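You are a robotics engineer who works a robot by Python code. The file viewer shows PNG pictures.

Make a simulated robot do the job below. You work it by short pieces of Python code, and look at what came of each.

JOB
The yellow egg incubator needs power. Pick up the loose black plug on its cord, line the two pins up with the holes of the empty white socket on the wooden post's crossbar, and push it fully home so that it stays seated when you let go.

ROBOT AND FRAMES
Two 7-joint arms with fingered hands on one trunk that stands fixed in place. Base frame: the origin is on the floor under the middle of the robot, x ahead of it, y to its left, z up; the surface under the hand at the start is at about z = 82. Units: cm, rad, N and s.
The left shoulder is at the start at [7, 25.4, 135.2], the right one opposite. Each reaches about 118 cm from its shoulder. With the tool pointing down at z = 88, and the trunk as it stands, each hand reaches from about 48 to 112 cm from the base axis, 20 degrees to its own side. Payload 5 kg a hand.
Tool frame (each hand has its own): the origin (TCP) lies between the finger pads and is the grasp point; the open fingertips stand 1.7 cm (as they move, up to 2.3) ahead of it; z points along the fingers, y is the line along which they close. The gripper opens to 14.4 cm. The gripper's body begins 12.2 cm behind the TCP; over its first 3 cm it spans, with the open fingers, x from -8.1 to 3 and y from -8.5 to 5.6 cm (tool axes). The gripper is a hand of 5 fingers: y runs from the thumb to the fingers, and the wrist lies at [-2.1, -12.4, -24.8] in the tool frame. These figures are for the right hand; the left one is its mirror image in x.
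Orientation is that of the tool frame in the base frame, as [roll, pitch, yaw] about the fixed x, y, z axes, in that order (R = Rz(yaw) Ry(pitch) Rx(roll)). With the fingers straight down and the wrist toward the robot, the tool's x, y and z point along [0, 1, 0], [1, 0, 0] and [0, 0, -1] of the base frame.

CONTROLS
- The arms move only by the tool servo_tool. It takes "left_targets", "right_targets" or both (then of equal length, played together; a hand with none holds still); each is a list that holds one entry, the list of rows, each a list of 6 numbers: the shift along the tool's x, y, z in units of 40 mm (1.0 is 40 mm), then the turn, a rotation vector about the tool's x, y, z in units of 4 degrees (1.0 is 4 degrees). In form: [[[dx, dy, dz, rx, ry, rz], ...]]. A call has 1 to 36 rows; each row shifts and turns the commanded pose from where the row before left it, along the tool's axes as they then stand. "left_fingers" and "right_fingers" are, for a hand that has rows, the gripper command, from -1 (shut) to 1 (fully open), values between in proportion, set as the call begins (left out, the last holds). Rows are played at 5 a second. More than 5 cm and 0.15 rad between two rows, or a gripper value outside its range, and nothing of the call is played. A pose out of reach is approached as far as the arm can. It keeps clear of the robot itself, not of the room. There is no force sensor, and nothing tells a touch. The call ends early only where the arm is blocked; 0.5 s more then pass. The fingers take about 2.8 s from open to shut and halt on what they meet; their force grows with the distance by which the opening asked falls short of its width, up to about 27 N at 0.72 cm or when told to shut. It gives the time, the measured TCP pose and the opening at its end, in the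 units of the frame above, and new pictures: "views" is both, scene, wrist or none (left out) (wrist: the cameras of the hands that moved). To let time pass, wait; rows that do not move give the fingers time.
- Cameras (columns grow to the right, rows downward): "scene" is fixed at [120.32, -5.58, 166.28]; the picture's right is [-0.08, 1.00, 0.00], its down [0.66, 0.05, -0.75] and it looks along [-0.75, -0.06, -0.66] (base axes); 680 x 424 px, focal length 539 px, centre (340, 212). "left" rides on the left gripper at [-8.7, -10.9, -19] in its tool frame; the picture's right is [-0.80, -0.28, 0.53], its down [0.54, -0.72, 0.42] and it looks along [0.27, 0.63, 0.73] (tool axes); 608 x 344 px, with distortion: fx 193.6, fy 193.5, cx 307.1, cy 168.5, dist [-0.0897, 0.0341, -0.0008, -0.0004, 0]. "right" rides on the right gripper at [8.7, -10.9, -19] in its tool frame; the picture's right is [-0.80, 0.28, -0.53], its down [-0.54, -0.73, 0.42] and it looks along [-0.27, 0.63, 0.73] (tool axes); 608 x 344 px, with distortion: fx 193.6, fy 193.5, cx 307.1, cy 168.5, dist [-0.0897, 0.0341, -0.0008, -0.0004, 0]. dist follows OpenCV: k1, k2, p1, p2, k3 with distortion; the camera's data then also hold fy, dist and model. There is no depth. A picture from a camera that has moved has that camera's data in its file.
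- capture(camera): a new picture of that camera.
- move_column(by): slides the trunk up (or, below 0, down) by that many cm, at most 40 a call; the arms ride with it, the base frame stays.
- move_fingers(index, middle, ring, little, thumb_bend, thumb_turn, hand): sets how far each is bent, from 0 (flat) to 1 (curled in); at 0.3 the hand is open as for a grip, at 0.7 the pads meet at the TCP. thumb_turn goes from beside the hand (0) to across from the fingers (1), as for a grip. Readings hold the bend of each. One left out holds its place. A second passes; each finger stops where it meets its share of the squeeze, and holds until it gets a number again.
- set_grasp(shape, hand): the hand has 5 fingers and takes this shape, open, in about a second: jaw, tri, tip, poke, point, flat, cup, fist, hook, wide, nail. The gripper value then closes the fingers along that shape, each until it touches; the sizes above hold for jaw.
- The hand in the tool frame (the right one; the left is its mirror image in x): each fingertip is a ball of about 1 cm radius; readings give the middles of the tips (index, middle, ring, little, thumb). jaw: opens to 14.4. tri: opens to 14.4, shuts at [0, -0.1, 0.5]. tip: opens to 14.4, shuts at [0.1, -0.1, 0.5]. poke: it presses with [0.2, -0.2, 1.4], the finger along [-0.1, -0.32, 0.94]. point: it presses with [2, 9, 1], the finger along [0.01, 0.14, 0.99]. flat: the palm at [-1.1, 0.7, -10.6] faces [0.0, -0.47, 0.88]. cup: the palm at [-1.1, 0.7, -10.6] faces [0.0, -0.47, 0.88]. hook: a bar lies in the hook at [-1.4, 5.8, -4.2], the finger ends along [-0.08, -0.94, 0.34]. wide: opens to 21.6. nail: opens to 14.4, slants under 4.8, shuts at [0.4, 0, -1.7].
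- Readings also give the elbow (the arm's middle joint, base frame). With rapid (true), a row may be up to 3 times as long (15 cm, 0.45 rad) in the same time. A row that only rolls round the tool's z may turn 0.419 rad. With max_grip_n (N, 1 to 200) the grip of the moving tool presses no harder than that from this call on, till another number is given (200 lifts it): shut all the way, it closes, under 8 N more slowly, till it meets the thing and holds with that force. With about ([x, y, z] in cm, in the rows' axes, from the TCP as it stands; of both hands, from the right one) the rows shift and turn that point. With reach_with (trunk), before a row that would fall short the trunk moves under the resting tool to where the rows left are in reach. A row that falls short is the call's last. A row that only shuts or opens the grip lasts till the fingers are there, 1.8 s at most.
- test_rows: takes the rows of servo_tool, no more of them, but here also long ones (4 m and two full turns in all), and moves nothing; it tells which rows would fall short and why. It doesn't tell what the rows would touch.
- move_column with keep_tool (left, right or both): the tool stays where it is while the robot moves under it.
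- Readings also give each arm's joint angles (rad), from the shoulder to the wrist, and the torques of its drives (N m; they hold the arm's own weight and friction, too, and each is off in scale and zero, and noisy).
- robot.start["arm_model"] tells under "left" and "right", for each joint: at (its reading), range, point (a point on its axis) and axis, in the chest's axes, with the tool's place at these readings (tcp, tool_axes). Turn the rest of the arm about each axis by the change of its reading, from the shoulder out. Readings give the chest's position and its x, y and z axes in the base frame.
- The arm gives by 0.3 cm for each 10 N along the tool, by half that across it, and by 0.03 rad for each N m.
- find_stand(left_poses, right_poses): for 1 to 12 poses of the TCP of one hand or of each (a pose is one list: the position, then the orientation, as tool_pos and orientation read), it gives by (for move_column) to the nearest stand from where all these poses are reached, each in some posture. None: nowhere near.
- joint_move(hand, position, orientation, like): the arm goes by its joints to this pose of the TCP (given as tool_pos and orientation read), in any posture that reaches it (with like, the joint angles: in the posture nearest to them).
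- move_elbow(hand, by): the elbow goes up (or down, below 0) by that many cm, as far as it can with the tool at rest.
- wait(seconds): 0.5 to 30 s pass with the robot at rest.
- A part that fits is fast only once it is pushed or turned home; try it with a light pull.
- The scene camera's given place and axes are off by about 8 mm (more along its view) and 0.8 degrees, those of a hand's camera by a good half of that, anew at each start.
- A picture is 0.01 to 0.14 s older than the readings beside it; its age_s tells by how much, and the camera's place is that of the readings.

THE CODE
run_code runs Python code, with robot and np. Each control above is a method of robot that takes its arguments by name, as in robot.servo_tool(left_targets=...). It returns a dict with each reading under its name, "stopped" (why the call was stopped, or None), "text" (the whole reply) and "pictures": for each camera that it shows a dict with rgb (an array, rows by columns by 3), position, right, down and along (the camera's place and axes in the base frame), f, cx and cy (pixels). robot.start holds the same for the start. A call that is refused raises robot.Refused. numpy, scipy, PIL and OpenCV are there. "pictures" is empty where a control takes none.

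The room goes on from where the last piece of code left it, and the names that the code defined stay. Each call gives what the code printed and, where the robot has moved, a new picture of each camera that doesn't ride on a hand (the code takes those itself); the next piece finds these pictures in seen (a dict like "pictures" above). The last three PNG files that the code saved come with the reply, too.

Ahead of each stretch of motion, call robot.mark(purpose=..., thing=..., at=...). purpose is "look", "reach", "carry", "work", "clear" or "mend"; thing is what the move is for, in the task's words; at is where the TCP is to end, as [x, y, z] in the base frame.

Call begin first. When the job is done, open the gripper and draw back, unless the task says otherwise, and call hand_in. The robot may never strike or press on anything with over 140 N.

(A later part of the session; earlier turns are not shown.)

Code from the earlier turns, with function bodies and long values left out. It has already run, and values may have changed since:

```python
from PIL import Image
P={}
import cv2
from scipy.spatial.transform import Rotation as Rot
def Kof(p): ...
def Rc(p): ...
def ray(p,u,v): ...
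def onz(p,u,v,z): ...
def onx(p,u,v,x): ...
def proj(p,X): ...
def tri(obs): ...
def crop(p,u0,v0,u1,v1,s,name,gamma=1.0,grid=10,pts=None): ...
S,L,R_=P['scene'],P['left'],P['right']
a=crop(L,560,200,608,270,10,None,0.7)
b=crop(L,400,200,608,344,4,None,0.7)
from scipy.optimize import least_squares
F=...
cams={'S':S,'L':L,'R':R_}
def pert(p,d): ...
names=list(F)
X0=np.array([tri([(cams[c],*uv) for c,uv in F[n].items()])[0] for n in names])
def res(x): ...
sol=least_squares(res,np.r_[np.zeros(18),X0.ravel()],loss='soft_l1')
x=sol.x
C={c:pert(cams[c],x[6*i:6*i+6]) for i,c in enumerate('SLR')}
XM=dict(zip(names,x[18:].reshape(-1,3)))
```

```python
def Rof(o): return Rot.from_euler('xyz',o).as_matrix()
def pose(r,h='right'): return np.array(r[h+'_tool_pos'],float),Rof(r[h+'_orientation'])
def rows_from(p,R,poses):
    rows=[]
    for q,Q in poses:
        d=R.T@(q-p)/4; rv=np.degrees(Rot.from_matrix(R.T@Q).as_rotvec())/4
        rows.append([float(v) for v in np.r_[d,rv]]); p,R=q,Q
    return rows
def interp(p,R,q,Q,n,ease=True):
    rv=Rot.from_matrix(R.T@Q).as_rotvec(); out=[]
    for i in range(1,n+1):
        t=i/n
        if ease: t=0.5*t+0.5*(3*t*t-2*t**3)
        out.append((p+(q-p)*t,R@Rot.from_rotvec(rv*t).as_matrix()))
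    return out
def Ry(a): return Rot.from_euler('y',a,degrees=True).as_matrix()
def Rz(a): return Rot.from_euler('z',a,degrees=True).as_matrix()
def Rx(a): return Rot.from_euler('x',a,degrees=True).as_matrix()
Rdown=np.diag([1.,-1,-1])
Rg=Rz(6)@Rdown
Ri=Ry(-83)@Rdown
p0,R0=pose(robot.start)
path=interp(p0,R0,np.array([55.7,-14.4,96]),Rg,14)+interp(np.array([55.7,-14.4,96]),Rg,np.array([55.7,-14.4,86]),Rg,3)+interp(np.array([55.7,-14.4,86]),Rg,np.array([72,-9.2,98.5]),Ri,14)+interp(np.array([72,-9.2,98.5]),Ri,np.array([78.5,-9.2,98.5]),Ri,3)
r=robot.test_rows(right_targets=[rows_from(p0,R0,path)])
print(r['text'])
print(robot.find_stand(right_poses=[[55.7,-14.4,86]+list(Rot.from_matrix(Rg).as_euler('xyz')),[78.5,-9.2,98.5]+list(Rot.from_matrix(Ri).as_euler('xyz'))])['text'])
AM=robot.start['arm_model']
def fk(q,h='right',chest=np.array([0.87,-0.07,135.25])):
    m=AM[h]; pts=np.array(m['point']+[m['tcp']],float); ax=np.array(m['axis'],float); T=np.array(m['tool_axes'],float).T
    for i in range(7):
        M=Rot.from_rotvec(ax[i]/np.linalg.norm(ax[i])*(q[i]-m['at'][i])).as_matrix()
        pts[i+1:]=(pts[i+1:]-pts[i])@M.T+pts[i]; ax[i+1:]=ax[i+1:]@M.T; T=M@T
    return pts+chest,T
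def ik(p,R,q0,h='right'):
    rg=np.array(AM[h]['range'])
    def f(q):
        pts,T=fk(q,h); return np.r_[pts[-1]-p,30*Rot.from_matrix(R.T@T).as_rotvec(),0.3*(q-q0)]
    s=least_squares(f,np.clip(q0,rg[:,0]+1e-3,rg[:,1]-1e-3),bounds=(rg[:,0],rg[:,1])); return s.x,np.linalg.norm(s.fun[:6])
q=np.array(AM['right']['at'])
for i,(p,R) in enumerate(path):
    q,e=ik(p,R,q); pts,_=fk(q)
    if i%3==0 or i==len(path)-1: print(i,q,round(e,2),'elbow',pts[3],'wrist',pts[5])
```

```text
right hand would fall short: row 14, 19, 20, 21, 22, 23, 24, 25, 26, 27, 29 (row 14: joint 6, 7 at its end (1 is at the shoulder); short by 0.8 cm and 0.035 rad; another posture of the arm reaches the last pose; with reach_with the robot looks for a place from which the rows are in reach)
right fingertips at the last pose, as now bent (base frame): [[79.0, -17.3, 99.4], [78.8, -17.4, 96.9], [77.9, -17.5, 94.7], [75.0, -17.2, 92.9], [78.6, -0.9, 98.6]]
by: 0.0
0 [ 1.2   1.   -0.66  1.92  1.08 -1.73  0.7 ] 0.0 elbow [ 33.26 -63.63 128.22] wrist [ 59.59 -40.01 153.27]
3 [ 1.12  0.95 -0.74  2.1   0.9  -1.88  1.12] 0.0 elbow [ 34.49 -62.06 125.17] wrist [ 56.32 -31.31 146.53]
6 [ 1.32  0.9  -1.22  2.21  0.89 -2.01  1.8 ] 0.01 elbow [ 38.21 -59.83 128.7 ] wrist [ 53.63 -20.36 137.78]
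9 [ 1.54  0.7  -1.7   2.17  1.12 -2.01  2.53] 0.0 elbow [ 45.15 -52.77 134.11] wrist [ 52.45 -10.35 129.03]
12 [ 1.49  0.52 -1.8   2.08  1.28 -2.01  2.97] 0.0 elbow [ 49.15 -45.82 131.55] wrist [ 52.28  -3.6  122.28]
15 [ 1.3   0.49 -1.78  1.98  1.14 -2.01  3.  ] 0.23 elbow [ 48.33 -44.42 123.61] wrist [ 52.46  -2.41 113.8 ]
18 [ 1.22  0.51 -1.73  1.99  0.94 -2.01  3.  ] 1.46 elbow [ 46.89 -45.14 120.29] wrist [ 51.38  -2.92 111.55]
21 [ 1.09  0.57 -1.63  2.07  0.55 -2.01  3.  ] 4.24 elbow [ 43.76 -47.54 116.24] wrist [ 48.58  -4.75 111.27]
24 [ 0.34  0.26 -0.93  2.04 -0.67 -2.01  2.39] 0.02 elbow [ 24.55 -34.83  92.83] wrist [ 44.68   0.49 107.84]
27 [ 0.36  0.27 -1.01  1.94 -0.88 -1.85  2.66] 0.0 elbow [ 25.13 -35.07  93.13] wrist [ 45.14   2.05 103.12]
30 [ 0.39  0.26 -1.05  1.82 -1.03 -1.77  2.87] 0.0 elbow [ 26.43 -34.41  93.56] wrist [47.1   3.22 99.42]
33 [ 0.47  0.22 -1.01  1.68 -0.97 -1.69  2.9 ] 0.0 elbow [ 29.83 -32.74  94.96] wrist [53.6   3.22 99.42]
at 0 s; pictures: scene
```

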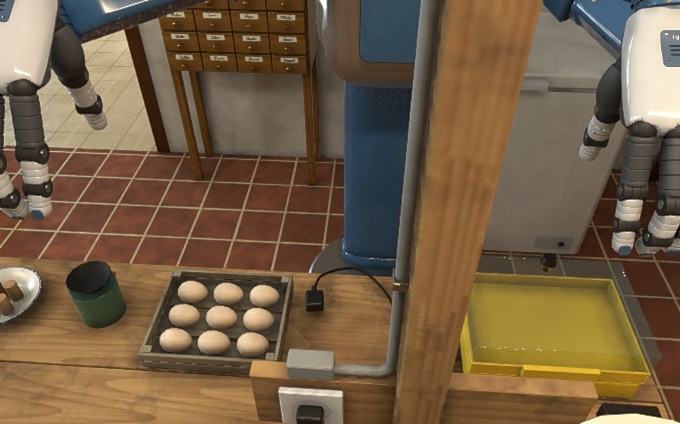

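```python
def ik_margin(p,R,q0,h,chest,w=0.15):
    rg=np.array(AM[h]['range']); mid=rg.mean(1); hw=(rg[:,1]-rg[:,0])/2
    def f(q):
        pts,T=fk(q,h,chest); return np.r_[pts[-1]-p,30*Rot.from_matrix(R.T@T).as_rotvec(),w*(q-q0),0.12*((q-mid)/hw)**6]
    s=least_squares(f,np.clip(q0,rg[:,0]+1e-3,rg[:,1]-1e-3),bounds=(rg[:,0],rg[:,1]),max_nfev=30); 
    return s.x,np.linalg.norm(s.fun[:6]),np.min(np.minimum(s.x-rg[:,0],rg[:,1]-s.x))
import time
def trial(h,flip,a,dz=0,verbose=False):
    base=Rdown if not flip else Rz(180)@Rdown
    Rg=Rz(6)@Ry(a-7)@base; Ri=Ry(a-90)@base
    p0,R0=pose(robot.start,h); ch=np.array([0.87,-0.07,135.25+dz])
    A=np.array([55.7,-14.4,94]);B=np.array([55.7,-14.4,86]);Cc=np.array([72,-9.2,98.5]);D=np.array([78.5,-9.2,98.5])
    path=interp(p0+[0,0,dz],R0,A,Rg,6,False)+[(B,Rg)]+interp(B,Rg,Cc,Ri,5,False)+[(D,Ri)]
    q=np.array(AM[h]['at']); es=[];ms=[]
    for i,(p,R) in enumerate(path):
        q,e,m=ik_margin(p,R,q,h,ch); es.append(e); ms.append(m)
        if verbose: pts,_=fk(q,h,ch); print(i,q,round(e,2),'elbow',pts[3],'wrist',pts[5])
    print(h,flip,a,dz,'maxerr',round(max(es),2),'margins',np.array(ms))
t=time.time()
for h in ['right','left']:
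    for flip in [0,1]:
        trial(h,flip,10,0,True)
print(time.time()-t)
```

```text
0 [ 1.22  1.02 -0.82  2.04  1.01 -1.77  1.  ] 0.0 elbow [ 33.05 -63.84 128.57] wrist [ 57.61 -34.44 148.83]
1 [ 1.29  0.99 -1.06  2.15  0.93 -1.86  1.41] 0.0 elbow [ 34.85 -62.72 129.47] wrist [ 55.57 -27.09 142.9 ]
2 [ 1.45  0.91 -1.4   2.19  0.96 -1.93  1.86] 0.0 elbow [ 38.44 -60.13 132.37] wrist [ 54.25 -20.04 136.95]
3 [ 1.61  0.76 -1.73  2.17  1.1  -1.93  2.33] 0.0 elbow [ 43.3  -55.17 136.51] wrist [ 53.58 -13.43 130.96]
4 [ 1.67  0.58 -1.93  2.11  1.28 -1.87  2.73] 0.0 elbow [ 47.92 -48.3  138.28] wrist [ 53.41  -7.43 124.94]
5 [ 1.43  0.49 -1.8   2.    1.3  -2.    3.  ] 0.01 elbow [ 49.61 -44.12 128.86] wrist [ 53.6   -2.13 118.9 ]
6 [ 1.36  0.45 -1.9   1.92  1.21 -1.9   3.  ] 0.0 elbow [ 49.56 -42.73 125.53] wrist [ 53.59  -2.13 110.9 ]
7 [ 1.21  0.52 -1.71  2.    0.86 -2.01  3.  ] 2.37 elbow [ 46.59 -45.52 120.02] wrist [ 51.34  -3.15 112.23]
8 [ 1.07  0.57 -1.61  2.07  0.49 -2.01  3.  ] 4.53 elbow [ 43.54 -47.45 115.72] wrist [ 48.66  -4.64 111.34]
9 [ 0.88  0.55 -1.49  2.07  0.02 -2.01  3.  ] 4.92 elbow [ 39.51 -46.99 109.21] wrist [ 46.01  -4.16 107.81]
10 [ 0.51  0.34 -1.14  1.97 -0.67 -2.01  2.71] 0.0 elbow [ 30.49 -37.99  96.68] wrist [ 45.36   1.85 105.06]
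11 [ 0.37  0.24 -1.01  1.84 -1.01 -1.76  2.81] 0.0 elbow [ 25.81 -33.71  93.13] wrist [ 47.19   3.22 100.73]
12 [ 0.37  0.14 -0.86  1.7  -1.04 -1.6   2.78] 0.0 elbow [ 26.39 -29.49  92.77] wrist [ 53.69   3.22 100.72]
right 0 10 0 maxerr 4.92 margins [0.24 0.14 0.07 0.08 0.14 0.   0.   0.   0.   0.   0.   0.19 0.23]
0 [ 1.09  1.06 -0.66  1.97  1.25 -1.54  0.44] 0.0 elbow [ 30.35 -65.16 126.68] wrist [ 58.84 -41.14 148.81]
1 [ 0.98  1.08 -0.67  2.03  1.35 -1.4   0.23] 0.0 elbow [ 28.52 -65.65 124.48] wrist [ 58.16 -39.91 142.85]
2 [ 0.88  1.06 -0.69  2.05  1.44 -1.3  -0.01] 0.0 elbow [ 27.97 -65.17 121.93] wrist [ 58.22 -37.96 136.85]
3 [ 0.81  1.01 -0.74  2.05  1.5  -1.27 -0.27] 0.0 elbow [ 28.5  -63.72 118.9 ] wrist [ 58.79 -35.12 130.82]
4 [ 0.77  0.93 -0.81  2.02  1.55 -1.28 -0.52] 0.0 elbow [ 29.78 -61.33 115.56] wrist [ 59.62 -31.27 124.76]
5 [ 0.74  0.83 -0.9   1.97  1.57 -1.32 -0.77] 0.0 elbow [ 31.52 -58.06 112.23] wrist [ 60.4  -26.4  118.67]
6 [ 0.66  0.81 -0.95  1.88  1.51 -1.24 -0.87] 0.0 elbow [ 29.96 -57.23 109.62] wrist [ 60.4  -26.4  110.67]
7 [ 0.62  0.85 -0.92  2.02  1.29 -1.08 -0.86] 0.0 elbow [ 28.24 -58.67 109.97] wrist [ 56.25 -25.76 113.28]
8 [ 0.56  0.87 -0.88  2.12  1.02 -0.93 -0.84] 0.0 elbow [ 26.25 -59.25 109.18] wrist [ 52.36 -24.97 113.75]
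9 [ 0.45  0.84 -0.83  2.18  0.72 -0.78 -0.84] 0.0 elbow [ 23.82 -58.61 106.8 ] wrist [ 49.35 -24.02 112.27]
10 [ 0.32  0.77 -0.75  2.17  0.42 -0.62 -0.88] 0.0 elbow [ 20.87 -56.33 102.92] wrist [ 47.74 -22.91 109.17]
11 [ 0.21  0.66 -0.66  2.1   0.16 -0.4  -0.97] 0.0 elbow [ 17.86 -52.15  98.37] wrist [ 47.93 -21.63 104.91]
12 [ 0.36  0.64 -0.73  1.95  0.24 -0.36 -0.99] 0.0 elbow [ 23.33 -51.39  99.86] wrist [ 54.43 -21.63 104.9 ]
right 1 10 0 maxerr 0.0 margins [0.47 0.49 0.46 0.46 0.49 0.55 0.63 0.49 0.39 0.34 0.34 0.42 0.56]
0 [ 1.08  0.68 -0.71  2.12  0.96 -1.79  0.77] 0.0 elbow [ 41.72  53.13 119.96] wrist [ 56.06  21.19 145.5 ]
1 [ 1.04  0.67 -0.81  2.15  0.99 -1.63  0.66] 0.0 elbow [ 41.43  52.37 118.06] wrist [ 55.49  17.86 140.2 ]
2 [ 0.99  0.62 -0.9   2.13  1.   -1.49  0.5 ] 0.0 elbow [ 41.65  50.22 115.47] wrist [ 55.54  14.03 134.86]
3 [ 0.95  0.54 -0.99  2.08  1.03 -1.38  0.31] 0.0 elbow [ 42.14  47.06 112.82] wrist [ 56.05   9.55 129.49]
4 [ 0.92  0.45 -1.08  1.98  1.07 -1.29  0.09] 0.0 elbow [ 42.79  42.96 110.39] wrist [ 56.88   4.33 124.09]
5 [ 0.9   0.34 -1.16  1.85  1.14 -1.23 -0.16] 0.0 elbow [ 43.42  37.87 108.33] wrist [ 57.81  -1.68 118.67]
6 [ 0.82  0.34 -1.21  1.77  1.09 -1.13 -0.24] 0.0 elbow [ 41.03  37.93 105.4 ] wrist [ 57.81  -1.68 110.67]
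7 [ 0.82  0.38 -1.23  1.89  0.83 -1.09 -0.23] 0.0 elbow [ 40.86  39.68 106.  ] wrist [ 54.13  -0.99 112.97]
8 [ 0.81  0.41 -1.25  1.98  0.54 -1.06 -0.24] 0.0 elbow [ 40.01  41.13 105.77] wrist [ 50.79  -0.17 113.28]
9 [ 0.77  0.44 -1.27  2.03  0.25 -0.99 -0.27] 0.0 elbow [ 38.48  42.43 104.84] wrist [ 48.34   0.81 111.81]
10 [ 0.71  0.47 -1.27  2.03 -0.06 -0.87 -0.3 ] 0.0 elbow [ 36.34  43.53 103.39] wrist [ 47.27   1.94 108.86]
11 [ 0.63  0.48 -1.23  1.98 -0.41 -0.69 -0.3 ] 0.0 elbow [ 33.64  43.99 101.35] wrist [ 47.93   3.23 104.91]
12 [ 0.71  0.45 -1.22  1.83 -0.35 -0.6  -0.28] 0.0 elbow [ 36.57  42.68 103.13] wrist [ 54.43   3.23 104.91]
left 0 10 0 maxerr 0.0 margins [0.22 0.37 0.38 0.43 0.53 0.66 0.74 0.62 0.53 0.48 0.48 0.54 0.68]
0 [ 1.31  0.68 -1.02  2.12  0.89 -1.98  1.37] 0.0 elbow [ 44.68  52.37 127.33] wrist [ 55.12  14.45 145.54]
1 [ 1.57  0.57 -1.47  2.09  1.05 -1.96  1.94] 0.0 elbow [ 48.4   47.69 136.07] wrist [ 53.88   4.91 140.27]
2 [ 1.74  0.35 -1.77  1.99  1.28 -1.89  2.41] 0.0 elbow [ 51.6   38.41 142.63] wrist [ 53.54  -4.2  134.98]
3 [ 1.79  0.13 -1.92  1.83  1.51 -1.81  2.75] 0.0 elbow [ 53.04  28.05 144.55] wrist [ 53.97 -12.64 129.65]
4 [ 1.78 -0.08 -2.03  1.63  1.73 -1.73  2.99] 0.0 elbow [ 52.8   18.56 143.51] wrist [ 54.93 -20.23 124.29]
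5 [ 1.92 -0.4  -2.37  1.39  2.25 -1.44  3.  ] 0.94 elbow [ 47.48   4.88 147.59] wrist [ 57.02 -26.39 119.13]
6 [ 1.74 -0.4  -2.4   1.28  2.14 -1.44  3.  ] 1.76 elbow [ 49.09   4.94 139.92] wrist [ 57.89 -26.24 111.14]
7 [ 1.85 -0.4  -2.45  1.34  2.09 -1.35  3.  ] 7.12 elbow [ 48.41   5.07 144.43] wrist [ 59.17 -24.28 114.41]
8 [ 1.91 -0.4  -2.48  1.35  2.01 -1.31  3.  ] 12.67 elbow [ 47.75   5.15 147.15] wrist [ 60.9  -23.25 117.16]
9 [ 0.34 -0.16 -0.93  1.65 -0.86 -2.01  2.42] 5.61 elbow [24.5  15.2  92.94] wrist [ 47.   -19.22 106.65]
10 [ 0.32 -0.23 -0.95  1.56 -1.12 -1.84  2.57] 0.0 elbow [23.3  12.03 93.35] wrist [ 45.84 -22.99 105.36]
11 [ 0.33 -0.18 -0.96  1.5  -1.28 -1.69  2.79] 0.0 elbow [23.85 14.06 92.96] wrist [ 47.19 -21.63 100.71]
12 [ 0.42 -0.22 -0.89  1.35 -1.24 -1.62  2.83] 0.0 elbow [27.64 12.55 95.12] wrist [ 53.69 -21.63 100.71]
left 1 10 0 maxerr 12.67 margins [0.03 0.05 0.12 0.2  0.01 0.   0.   0.   0.   0.   0.17 0.21 0.17]
5.002552270889282
at 0 s; pictures: none, as the robot has not moved
```

```python
RB=Rz(180)@Rdown
Rg=Rz(6)@RB
pre=np.array([55.4,-14.4,96.5])
p0,R0=pose(robot.start)
path=interp(p0,R0,pre,Rg,18)
chk=path+interp(pre,Rg,np.array([55.4,-14.4,86]),Rg,2)+interp(np.array([55.4,-14.4,86]),Rg,np.array([72,-9.2,98.5]),Ry(-83)@RB,12,False)+[(np.array([78.5,-9.2,98.5]),Ry(-83)@RB)]
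print(robot.test_rows(right_targets=[rows_from(p0,R0,chk)])['text'])
robot.mark(purpose='reach',thing='loose black plug',at=[55.4,-14.4,86.0])
r=robot.set_grasp(shape='tri',hand='right')
print(r['right_fingertips'],r['right_bend'],r['right_opening'])
p0,R0=pose(r)
path=interp(p0,R0,pre,Rg,18)
r=robot.servo_tool(right_targets=[rows_from(p0,R0,path)],right_fingers=-0.35,views='both')
print(r['text'])
LOG=[('start',robot.start,P),('pre',r,r['pictures'])]
for c,p in r['pictures'].items():
    if c!='scene':
        Image.fromarray(p['rgb']).resize((1216,688),Image.LANCZOS).save(c+'1.png')
```

```text
every row is in reach
right fingertips at the last pose, as now bent (base frame): [[78.7, -1.1, 97.7], [79.1, -1.0, 100.1], [78.8, -0.9, 102.5], [76.5, -1.2, 105.0], [78.7, -17.5, 98.6]]
[[1.22, 8.08, 0.53], [-1.34, 8.14, 0.54], [-3.68, -1.01, -7.61], [-5.21, -1.29, -7.97], [0.04, -8.3, 0.32]] [0.3, 0.3, 0.94, 0.93, 0.31, 0.97] 14.31
time_s: 5.7
left_tool_pos: [69.83, 22.03, 125.82]
left_orientation: [-3.14, -0.002, 1.573]
left_opening: 14.36
left_shape: jaw
left_bend: [0.3, 0.3, 0.3, 0.3, 0.3, 0.97]
left_fingertips: [[-0.87, 8.1, 0.47], [1.57, 8.13, 0.6], [3.88, 8.38, -0.03], [6.03, 7.99, -2.75], [0.01, -8.31, 0.29]]
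left_joint angles: [1.096, 0.623, -0.545, 2.07, 0.845, -2.021, 0.805]
left_joint torques: [40.89, -1.12, 15.25, 0.51, -1.94, 2.43, -0.15]
left_elbow: [43.51, 51.27, 120.07]
right_tool_pos: [55.33, -14.22, 96.64]
right_orientation: [-3.14, 0.001, -3.041]
right_opening: 4.85
right_shape: tri
right_bend: [0.57, 0.57, 0.95, 0.96, 0.56, 1.0]
right_fingertips: [[1.15, 3.35, 0.56], [-1.22, 3.4, 0.54], [-3.45, -0.98, -7.79], [-5.11, -1.13, -8.73], [-0.02, -3.53, 0.39]]
right_joint angles: [0.735, 0.846, -0.843, 2.053, 1.538, -1.335, -0.723]
right_joint torques: [32.14, 11.68, 17.95, 12.33, 1.66, 1.92, -0.33]
right_elbow: [31.07, -58.83, 112.49]
right joints allow a turn about the tool's z of: [1.92, -2.793]
trunk travel left (down, up): [-45.0, 49.0]
chest position: [0.71, -0.04, 135.06]
chest axes: [[1.0, 0.0001, -0.0053], [0.0, 1.0, 0.0001], [0.0053, -0.0001, 1.0]]
at 6 s; pictures: scene, right1.png
```

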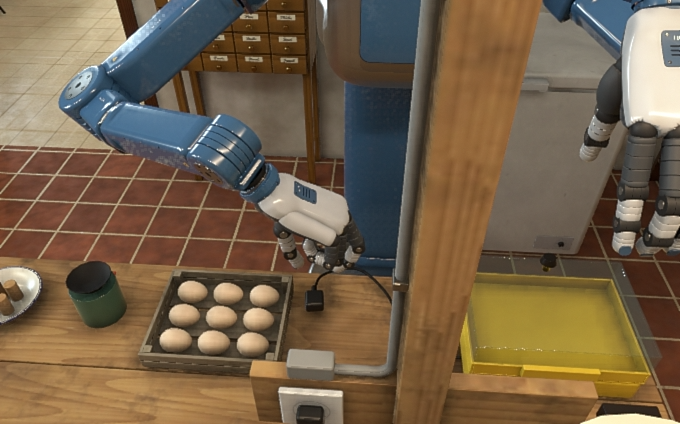

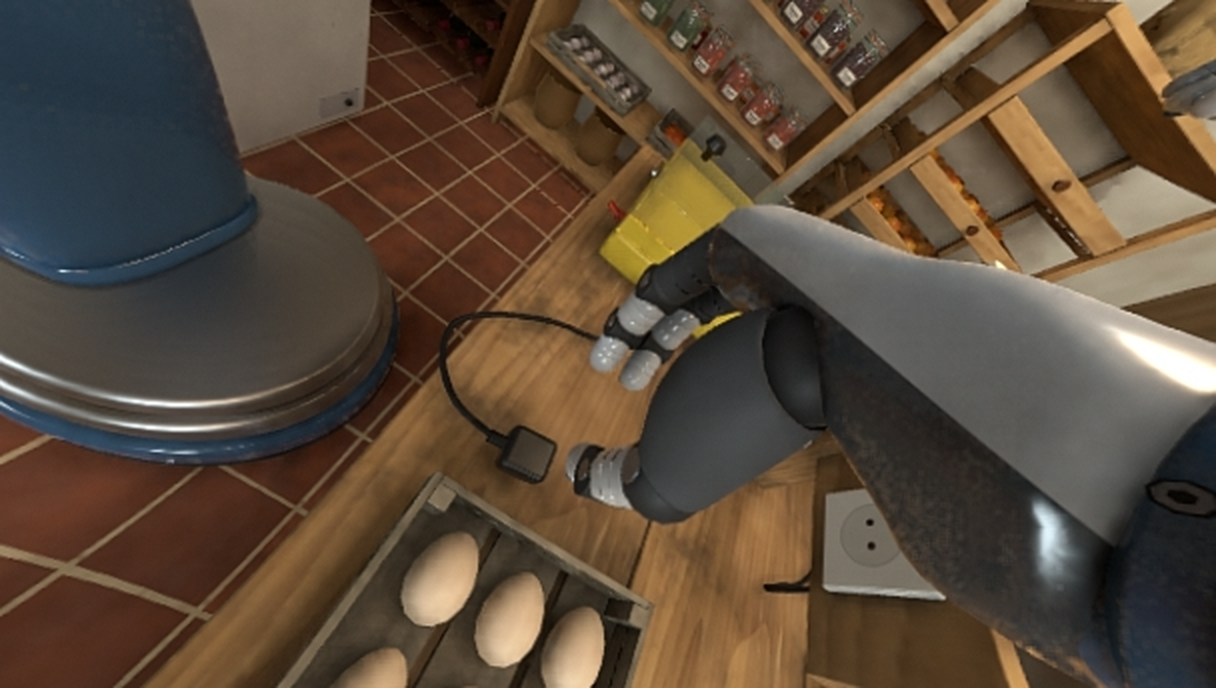

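```python
def multi(c,n=4):
    ps=[robot.capture(camera=c)['pictures'][c] for i in range(n)]
    p=dict(ps[-1]); p['rgb']=np.mean([q['rgb'].astype(float) for q in ps],0).round().astype(np.uint8); return p
R1=multi('right'); S1=multi('scene'); L1=multi('left'); r1=r
print({k:v for k,v in R1.items() if k!='rgb'})
crop(R1,230,200,290,250,18,'a.png',0.55,grid=5)
crop(R1,400,230,480,310,12,'b.png',0.8,grid=5)
crop(S1,270,220,380,320,9,'c.png',0.6)
```

```text
{'position': array([ 47.69, -26.06, 115.6 ]), 'right': array([0.76, 0.36, 0.53]), 'down': array([ 0.61, -0.67, -0.42]), 'along': array([ 0.2 ,  0.65, -0.73]), 'f': 193.6, 'cx': 307.1, 'cy': 168.5, 'fy': 193.5, 'dist': array([-0.09,  0.03, -0.  , -0.  ,  0.  ]), 'model': 'radial', 'age_s': 0.114}
at 6 s; pictures: a.png, b.png, c.png
```

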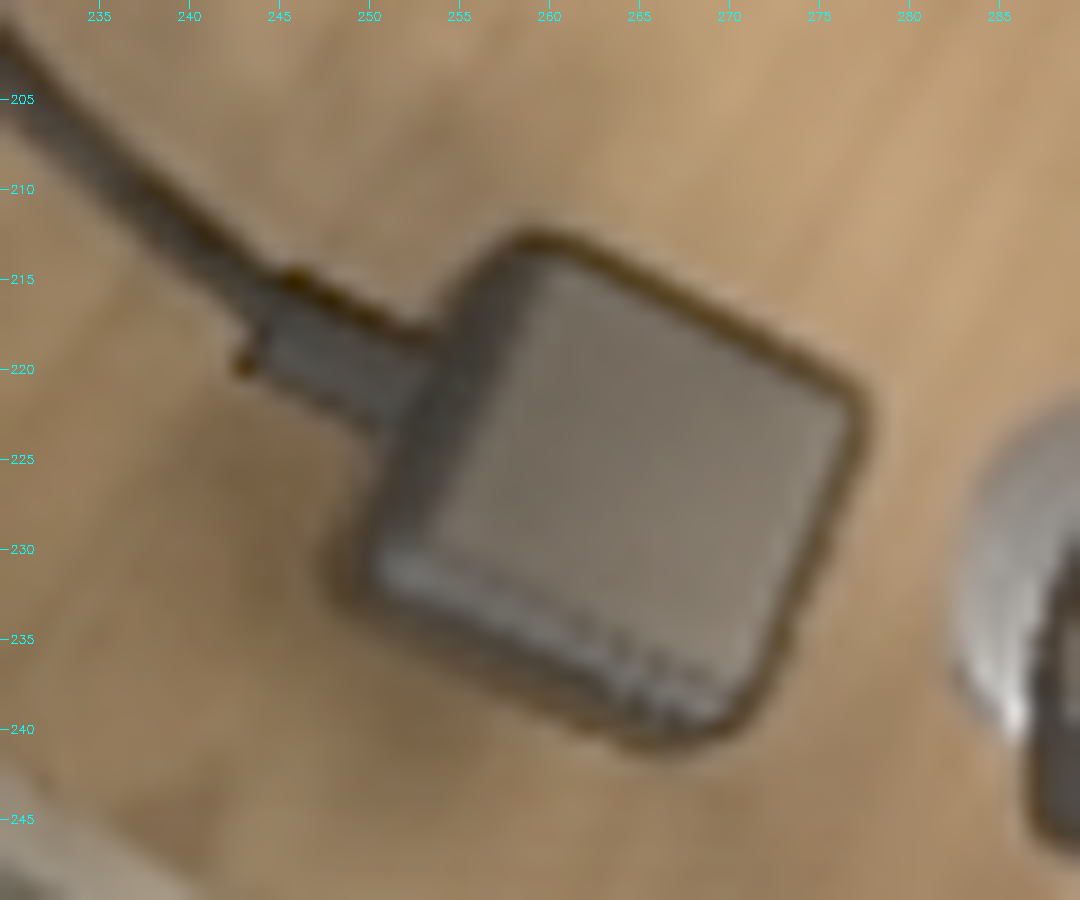

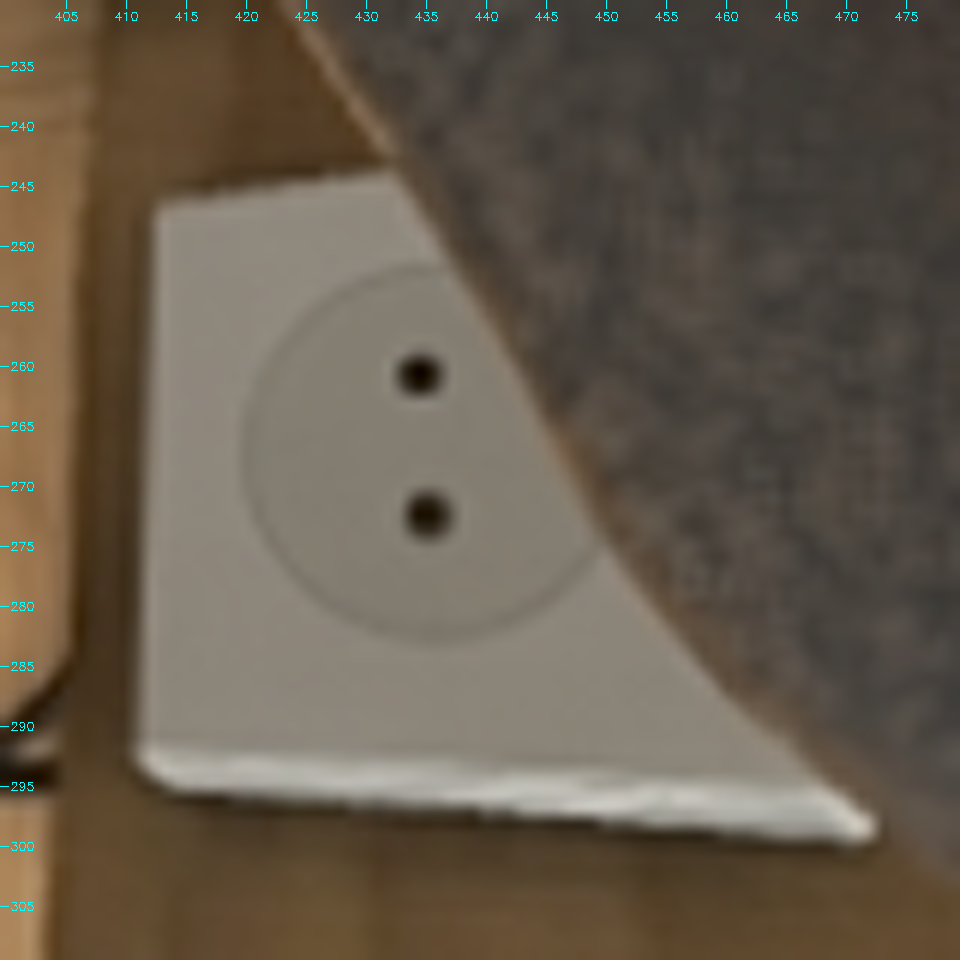

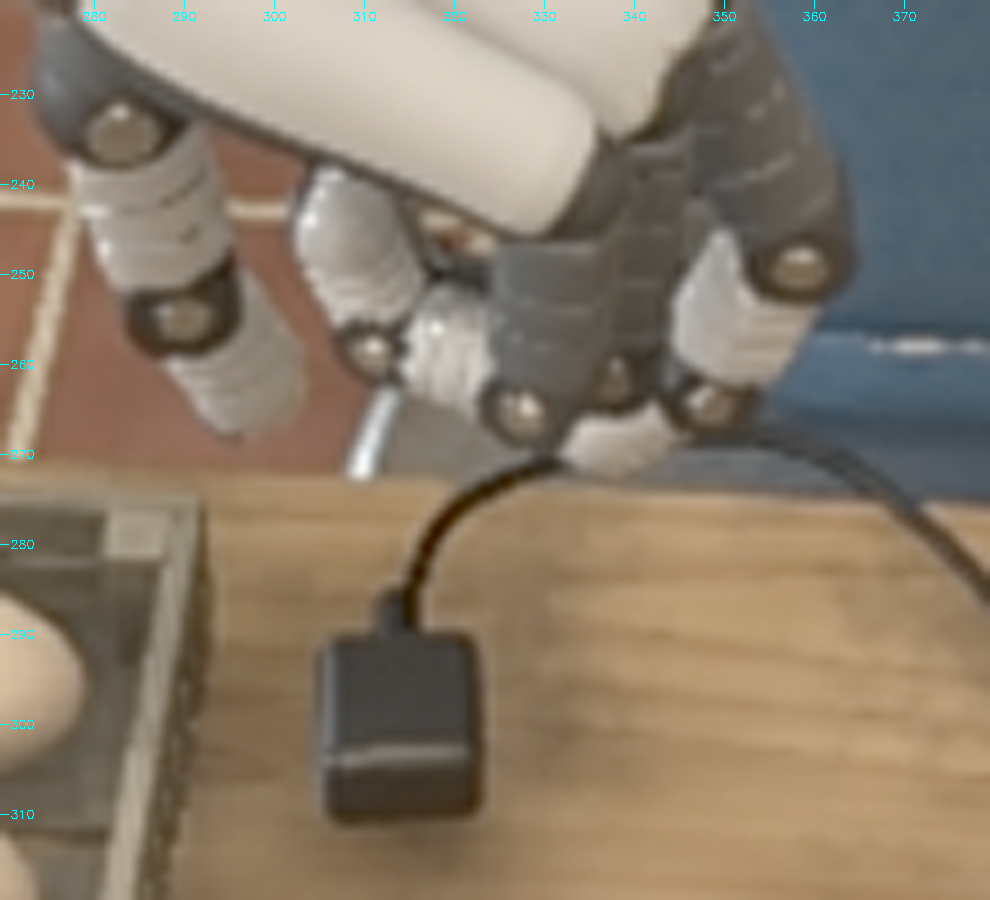

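```python
def blob(p,u,v,rad=4):
    g=p['rgb'].astype(float).mean(2)
    for it in range(3):
        U,V=np.meshgrid(np.arange(int(round(u))-rad-1,int(round(u))+rad+2),np.arange(int(round(v))-rad-1,int(round(v))+rad+2))
        d=np.hypot(U-u,V-v); w=g[V,U]; bg=np.median(w[(d>rad-1)&(d<rad+1)])
        ww=np.clip(bg-w-4,0,None)*(d<=rad); u=(ww*U).sum()/ww.sum(); v=(ww*V).sum()/ww.sum()
    return (round(u,2),round(v,2))
print(blob(R1,434.5,260.6),blob(R1,435,272.5),blob(R_,132.8,148.2,3),blob(R_,141,153,3),blob(L,464.7,135,3),blob(L,472.8,130.2,3),blob(L1,464.7,135,3),blob(L1,472.8,130.2,3))
crop(R1,180,220,340,344,7,'a.png',0.8)
tp,tR=pose(r1); tips=tp+np.array(r1['right_fingertips'])@tR.T
crop(R1,275,150,345,260,9,'b.png',0.7,pts=proj(R1,tips[[0,1,4]]))
crop(R1,390,270,540,344,7,'c.png',0.7)
print(proj(R1,tips[[0,1,4]]),proj(C['S'],tips))
```

```text
(np.float64(434.52), np.float64(260.77)) (np.float64(435.21), np.float64(272.49)) (np.float64(132.85), np.float64(148.37)) (np.float64(141.04), np.float64(153.11)) (np.float64(464.92), np.float64(135.26)) (np.float64(473.0), np.float64(130.29)) (np.float64(465.12), np.float64(134.81)) (np.float64(473.19), np.float64(129.89))
[[305.39 183.35]
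 [319.65 192.18]
 [296.6  236.1 ]] [[332.14 254.45]
 [332.66 264.17]
 [305.5  239.72]
 [304.11 242.89]
 [293.24 259.33]]
at 6 s; pictures: a.png, b.png, c.png
```

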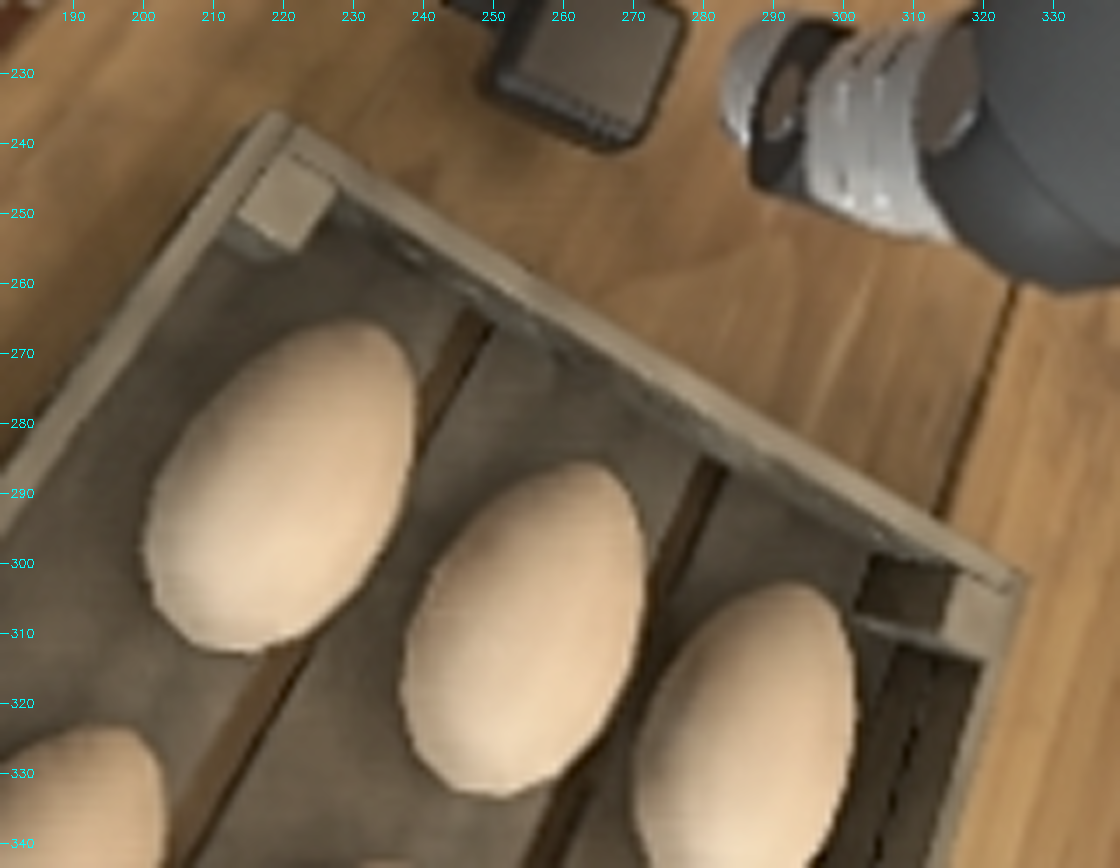

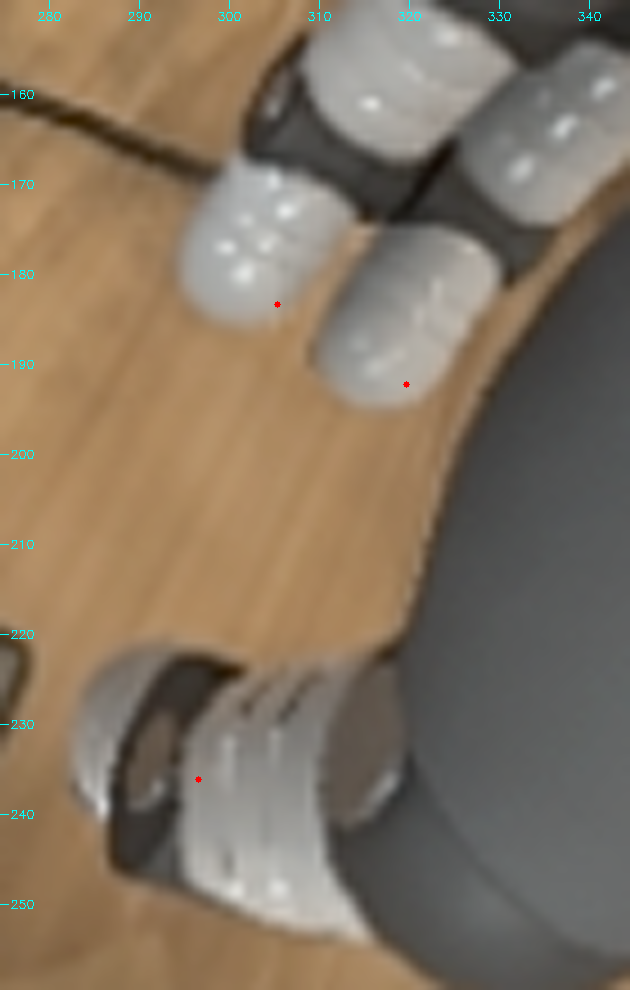

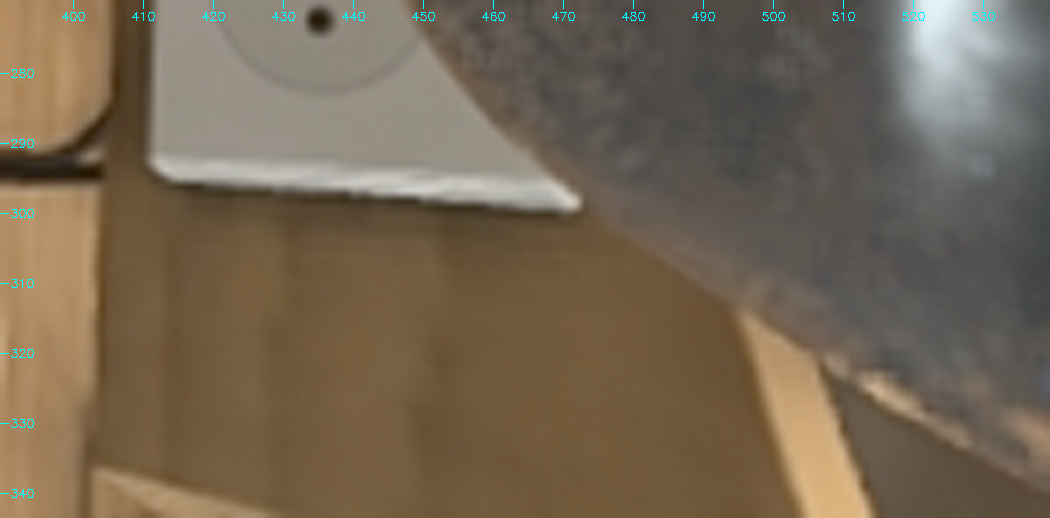

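```python
IM={'S':(S,'S'),'L':(L,'L'),'R':(R_,'R'),'R1':(R1,'R'),'L1':(L1,'L')}
for k in ['p1','p2','p3','p4']: F.pop(k,None)
F['h1'].update(L=(464.92,135.26),R=(132.85,148.37),R1=(434.52,260.77),L1=(465.12,134.81))
F['h2'].update(L=(473.0,130.29),R=(141.04,153.11),R1=(435.21,272.49),L1=(473.19,129.89))
F['tray_nl'].update(R1=(219,235.3)); F['tray_fl'].update(R1=(326.8,302))
F['bar_rlow'].update(R1=(402.5,336))
F['e1'].update(R1=(219.5,289)); F['e4'].update(R1=(254.5,309.5))
SIG={'h1':0.25,'h2':0.25,'e1':1,'e4':1}
KNOWN=[('R1',tips[0],(302,178.3),0.8),('R1',tips[1],(316.5,187.5),0.8),('R1',tips[4],(292.3,231.3),1.5),('S',tips[4],(296.5,261.5),1.5)]
def pertc(p,d,e=None):
    q=dict(p); M0=Rc(p); M=M0@Rot.from_rotvec(d[3:]).as_matrix(); pos=p['position']+M0@d[:3]
    if e is not None: M=Rot.from_rotvec(e[3:]).as_matrix()@M; pos=pos+e[:3]
    q['position']=pos; q['right'],q['down'],q['along']=M[:,0],M[:,1],M[:,2]; return q
def BA(verbose=True):
    global MOUNT,CC,XM
    names=list(F); ims=list(IM); ni=len(ims)
    X0=np.array([tri([(IM[c][0],*uv) for c,uv in F[n].items()])[0] for n in names])
    byim={c:[(j,F[n][c],SIG.get(n,0.6)) for j,n in enumerate(names) if c in F[n]] for c in ims}
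    def unpack(x):
        m={c:x[6*i:6*i+6] for i,c in enumerate('SLR')}
        e={c:x[18+6*i:24+6*i] for i,c in enumerate(ims)}
        cs={c:pertc(IM[c][0],m[IM[c][1]],e[c]) for c in ims}
        return m,e,cs,x[18+6*ni:].reshape(-1,3)
    def res(x):
        m,e,cs,XX=unpack(x); X=dict(zip(names,XX)); r=[]
        for c in ims:
            if byim[c]:
                J=[b[0] for b in byim[c]]; r+=list(((proj(cs[c],XX[J])-np.array([b[1] for b in byim[c]]))/np.array([b[2] for b in byim[c]])[:,None]).ravel())
            r+=list(e[c][:3]/0.05)+list(e[c][3:]/0.0015)
        for c,Xk,uv,s in KNOWN: r+=list((proj(pertc(IM[c][0],m[IM[c][1]]),Xk)[0]-uv)/s)
        for c,(sp,sa) in zip('SLR',[(0.7,0.6),(0.35,0.35),(0.35,0.35)]): r+=list(m[c][:3]/sp)+list(np.degrees(m[c][3:])/sa)
        def same(ns,k,s):
            mm=np.mean([X[n][k] for n in ns]); return [(X[n][k]-mm)/s for n in ns]
        r+=same(['bar_rf','bar_rb','bar_lf','bar_lb'],2,.05)+same(['box1','box2','box3','box4'],2,.05)+same(['tray_nl','tray_fl','tray_fr'],2,.1)+same(['h1','h2'],2,.03)+same(['e%d'%i for i in range(1,9)],2,.1)
        r+=[(X['post_base'][2]-82)/0.5]
        return np.array(r)
    sol=least_squares(res,np.r_[np.zeros(18+6*ni),X0.ravel()],loss='soft_l1',x_scale='jac')
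    MOUNT,e,CC,XX=unpack(sol.x); XM=dict(zip(names,XX))
    for c in 'SLR': print(c,MOUNT[c][:3],np.degrees(MOUNT[c][3:]))
    for n in names:
        if verbose or n in('h1','h2'): print(n,XM[n],{c:np.round(proj(CC[c],XM[n])[0]-uv,1).tolist() for c,uv in F[n].items()})
    for c,Xk,uv,s in KNOWN: print(c,proj(pertc(IM[c][0],MOUNT[IM[c][1]]),Xk)[0]-uv)
BA()
```

```text
S [0.43 0.31 0.42] [-0.37 -0.01  0.2 ]
L [ 0.23  0.06 -0.13] [0.26 0.51 0.08]
R [0.37 0.63 0.14] [ 0.02  0.16 -0.42]
e1 [ 54.49 -25.12  84.59] {'S': [-0.3, -0.5], 'R': [0.9, 0.3], 'R1': [0.3, -0.6]}
e2 [ 54.52 -32.05  84.59] {'S': [-0.2, -0.1], 'R': [-0.2, -0.2]}
e3 [ 54.54 -39.09  84.6 ] {'S': [0.1, -0.1], 'R': [0.1, -0.0]}
e4 [ 60.19 -25.2   84.61] {'S': [-0.5, -0.1], 'R': [0.6, 0.3], 'R1': [0.2, -0.7]}
e5 [ 60.17 -32.06  84.61] {'S': [0.1, -0.0], 'R': [0.1, 0.0]}
e6 [ 60.29 -39.04  84.61] {'S': [0.1, 0.0], 'R': [0.1, 0.0]}
e7 [ 65.71 -25.05  84.62] {'S': [0.2, 0.1], 'R': [0.2, 0.2]}
e8 [ 65.8  -32.05  84.62] {'S': [0.0, 0.1], 'R': [-0.0, 0.2]}
tray_nl [ 50.25 -20.01  85.87] {'S': [0.3, 0.5], 'R': [-0.4, -0.1], 'R1': [-0.2, 0.8]}
tray_fl [ 70.45 -19.7   85.81] {'L': [0.3, -3.1], 'R': [0.2, -0.9], 'R1': [-0.3, -1.0]}
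tray_fr [ 69.88 -44.17  85.81] {'S': [-0.4, -0.2], 'R': [-0.8, -0.3]}
h1 [80.04 -8.88 98.14] {'L': [-0.0, 0.0], 'R': [-0.0, 0.0], 'R1': [0.0, 0.0], 'L1': [0.0, 0.0]}
h2 [ 80.05 -10.8   98.14] {'L': [0.0, 0.1], 'R': [0.0, -0.0], 'R1': [0.0, 0.0], 'L1': [0.0, 0.0]}
bar_rf [ 81.18 -19.8  104.01] {'L': [0.6, -0.1], 'R': [0.2, -0.1], 'S': [0.6, 0.3]}
bar_rb [ 83.42 -19.81 104.02] {'L': [-0.4, 0.3], 'R': [0.3, 0.1], 'S': [-0.2, -0.3]}
bar_rlow [ 81.34 -19.77  92.02] {'L': [-0.1, -0.0], 'R': [0.1, 0.5], 'R1': [0.1, -0.0]}
bar_lf [ 81.16  24.04 104.01] {'L': [-0.1, -0.1], 'S': [-0.0, -0.0]}
bar_lb [ 83.44  23.99 104.01] {'L': [0.2, -0.1], 'S': [0.1, -0.0]}
box1 [ 81.05 -14.71 106.98] {'L': [0.4, 0.3], 'R': [0.6, 0.3], 'S': [0.6, 0.3]}
box2 [ 83.63 -14.77 106.96] {'L': [-0.3, -0.1], 'R': [0.2, 0.5], 'S': [0.1, -0.1]}
box3 [ 80.99  -9.04 106.95] {'L': [0.3, -0.0], 'R': [-0.4, -0.8], 'S': [-0.3, 0.1]}
box4 [ 83.58  -8.87 106.94] {'L': [-0.4, -0.1], 'R': [-0.4, -0.3], 'S': [-0.6, -0.2]}
inc_fr [69.97 12.27 89.75] {'L': [-0.2, 0.1], 'S': [-0.1, -0.0]}
lid_fr [70.21 12.13 94.52] {'L': [0.1, -0.0], 'S': [0.0, 0.0]}
knob [53.19 25.98 97.17] {'L': [-0.1, 0.0], 'S': [-0.1, -0.0]}
post_base [79.45 -0.5  81.92] {'L': [-0.4, -1.0], 'R': [-0.3, 0.8]}
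R1 [-0.05  0.31]
R1 [-0.19  0.23]
R1 [-0.1  -0.42]
S [ 0.32 -1.  ]
at 6 s; pictures: none, as the robot has not moved
```

```python
from scipy.spatial import ConvexHull
from scipy.ndimage import map_coordinates
def fib(n):
    i=np.arange(n)+.5; ph=np.arccos(1-2*i/n); th=np.pi*(1+5**.5)*i
    return np.c_[np.cos(th)*np.sin(ph),np.sin(th)*np.sin(ph),np.cos(ph)]
SPH=fib(150); SG=np.array([[a,b,c] for a in(-1,1) for b in(-1,1) for c in(-1,1)],float)
def boxpts(c,R,dims,rad):
    pts=((SG*(np.array(dims)/2-rad))[:,None,:]+rad*SPH[None]).reshape(-1,3); return c+pts@R.T
def hull(p,pts):
    uv=proj(p,pts); h=ConvexHull(uv); return uv[h.vertices],h.equations
def sdist(eq,pts): return (pts@eq[:,:2].T+eq[:,2]).max(1)
def edges(p,poly,rng=2.5,step=1.0,ch=0,mingrad=8,sign=1):
    g=p['rgb'][...,ch].astype(float); out=[]
    cl=np.vstack([poly,poly[:1]]); s=np.r_[0,np.cumsum(np.linalg.norm(np.diff(cl,axis=0),axis=1))]
    at=lambda t:np.array([np.interp(t%s[-1],s,cl[:,0]),np.interp(t%s[-1],s,cl[:,1])])
    cen=poly.mean(0)
    for t in np.arange(0,s[-1],step):
        q=at(t); d=at(t+.7)-at(t-.7); n=np.array([d[1],-d[0]]); n/=np.linalg.norm(n)
        if n@(q-cen)<0: n=-n
        ts=np.arange(-rng,rng+.01,.1); pp=q+ts[:,None]*n
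        if pp[:,0].max()>g.shape[1]-2 or pp[:,1].max()>g.shape[0]-2 or pp.min()<1: continue
        v=map_coordinates(g,[pp[:,1],pp[:,0]],order=3,prefilter=True) if False else map_coordinates(p.setdefault('_sp%d'%ch,__import__('scipy.ndimage').ndimage.spline_filter(g)),[pp[:,1],pp[:,0]],order=3,prefilter=False)
        gr=sign*np.gradient(v,ts); k=gr.argmax()
        if 0<k<len(ts)-1 and gr[k]>mingrad: out.append(pp[k])
    return np.array(out).reshape(-1,2)
def cam(p,c): 
    q=pertc({k:v for k,v in p.items() if not k.startswith('_sp')},MOUNT[c]); return q
views=[cam(S1,'S'),dict(CC['R']),dict(CC['R1']),dict(CC['L'])]
def model(x): return boxpts(x[:3],Rot.from_euler('xyz',x[3:6],degrees=True).as_matrix(),x[6:9],x[9])
x=np.array([55.3,-15.1,85.0,0,-7,6,3.8,3.3,2.2,0.35])
print(tri([(views[0],313.8,300.3),(views[2],263,227),(views[1],64,277)]))
x[:3]=tri([(views[0],313.8,300.3),(views[2],263,227),(views[1],64,277)])[0]
for it in range(4):
    E=[edges(v,hull(v,model(x))[0],rng=3 if it<2 else 1.5,mingrad=15) for v in views]
    f=lambda x:np.concatenate([sdist(hull(v,model(x))[1],e)*w for v,e,w in zip(views,E,[1,.5,1,.3]) if len(e)])
    s=least_squares(f,x,loss='cauchy',f_scale=0.3,diff_step=None); x=s.x; print(x,np.median(abs(s.fun)))
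xplug=x.copy()
def show(v,poly,e=None,half=30,s=10,gamma=.6,extra=None):
    c=poly.mean(0).round().astype(int); H,W=v['rgb'].shape[:2]
    u0=int(np.clip(c[0]-half,0,W-2*half)); v0=int(np.clip(c[1]-half,0,H-2*half))
    a=crop(v,u0,v0,u0+2*half,v0+2*half,s,None,gamma,pts=extra)
    cv2.polylines(a,[((poly-[u0,v0]+.5)*s).astype(np.int32)],True,(0,255,0),1)
    if e is not None:
        for q in e: cv2.circle(a,tuple(((q-[u0,v0]+.5)*s).astype(int).tolist()),1,(255,0,255),-1)
    return a
ims=[show(v,hull(v,model(x))[0],e) for v,e in zip(views,E)]
Image.fromarray(np.vstack([np.hstack(ims[:2]),np.hstack(ims[2:])])).save('a.png')
```

```text
(array([ 55.21, -15.04,  84.98]), array([0.15, 0.02, 0.15]))
[ 55.25 -15.08  84.96  -1.84  -7.15   7.57   3.83   3.41   2.46   0.5 ] 0.16119100559853905
[ 55.25 -15.08  84.97  -1.57  -6.95   7.48   3.83   3.42   2.46   0.51] 0.1588603855380768
[ 55.26 -15.08  84.97  -1.31  -6.9    7.46   3.82   3.43   2.45   0.52] 0.15140692417030266
[ 55.26 -15.08  84.97  -0.59  -6.87   7.31   3.83   3.45   2.47   0.54] 0.14430488260684626
at 6 s; pictures: a.png
```

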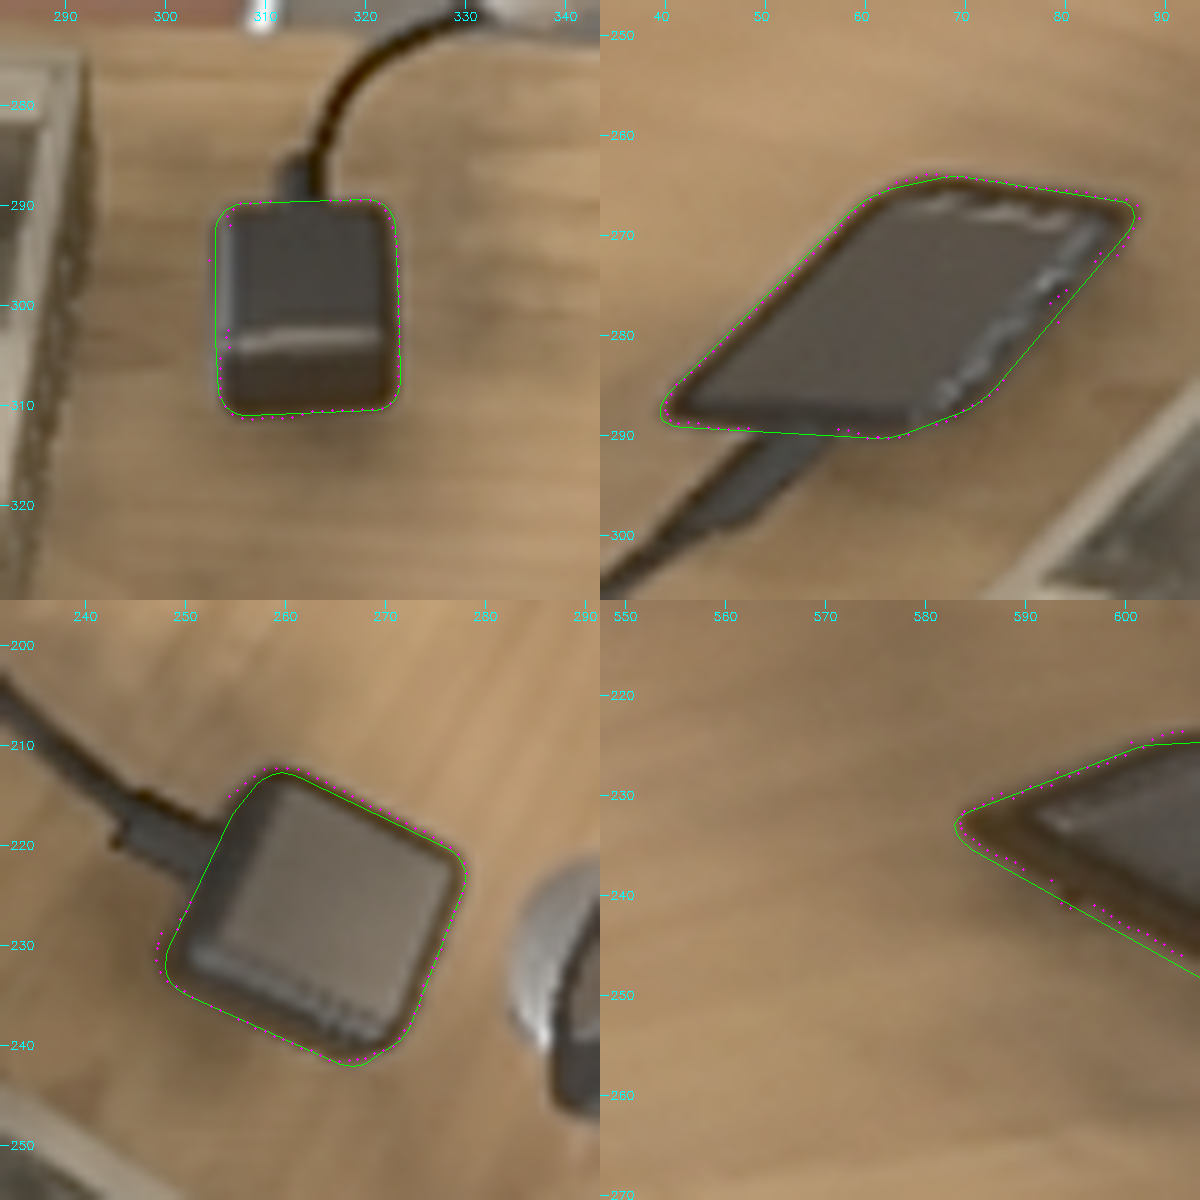

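```python
Sv,Rv=cam(S1,'S'),CC['R1']
def totool(X): return tR.T@(X-tp)
def on_tool_x(p,u,v,xt):
    o=totool(p['position']); d=tR.T@ray(p,u,v); return o+d*(xt-o[0])/d[0]
for xt in [-1.0,-1.2]: print('IP joint scene',on_tool_x(Sv,289.5,255,xt),'MP',on_tool_x(Sv,283,234.5,xt))
for xt in [1.0,1.2]: print('IP joint hand',on_tool_x(Rv,291.5,233,xt),'MP',on_tool_x(Rv,314.5,232,xt))
print('outline',[on_tool_x(Sv,u,v,0) for u,v in [(283.5,256),(288,259.5),(291,265),(296,268.5),(302,265),(303.5,259),(297,249)]])
print('middle',[on_tool_x(Sv,u,v,-1.25) for u,v in [(332,270),(338,272.5),(344,271)]],on_tool_x(Sv,348.5,264.5,-2.2))
print([onz(Rv,u,v,85.85) for u,v in [(240,247.5),(260,260),(280,273)]])
```

```text
IP joint scene [-1.   -4.62 -2.06] MP [-1.   -5.39 -6.98]
IP joint scene [-1.2  -4.6  -2.27] MP [-1.2  -5.36 -7.17]
IP joint hand [ 1.   -4.72 -2.06] MP [ 1.   -5.41 -6.25]
IP joint hand [ 1.2  -4.91 -2.53] MP [ 1.2  -5.58 -6.6 ]
outline [array([ 0.  , -5.79, -0.8 ]), array([ 0.  , -5.07,  0.11]), array([ 0.  , -4.63,  1.54]), array([ 0.  , -3.79,  2.48]), array([ 0.  , -2.68,  1.6 ]), array([ 0.  , -2.34,  0.06]), array([ 0.  , -3.34, -2.48])]
middle [array([-1.25,  2.64,  1.7 ]), array([-1.25,  3.69,  2.39]), array([-1.25,  4.76,  2.03])] [-2.2   5.49 -0.66]
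[array([ 53.63, -19.74,  85.85]), array([ 57.14, -19.7 ,  85.85]), array([ 60.88, -19.75,  85.85])]
at 6 s; pictures: none, as the robot has not moved
```

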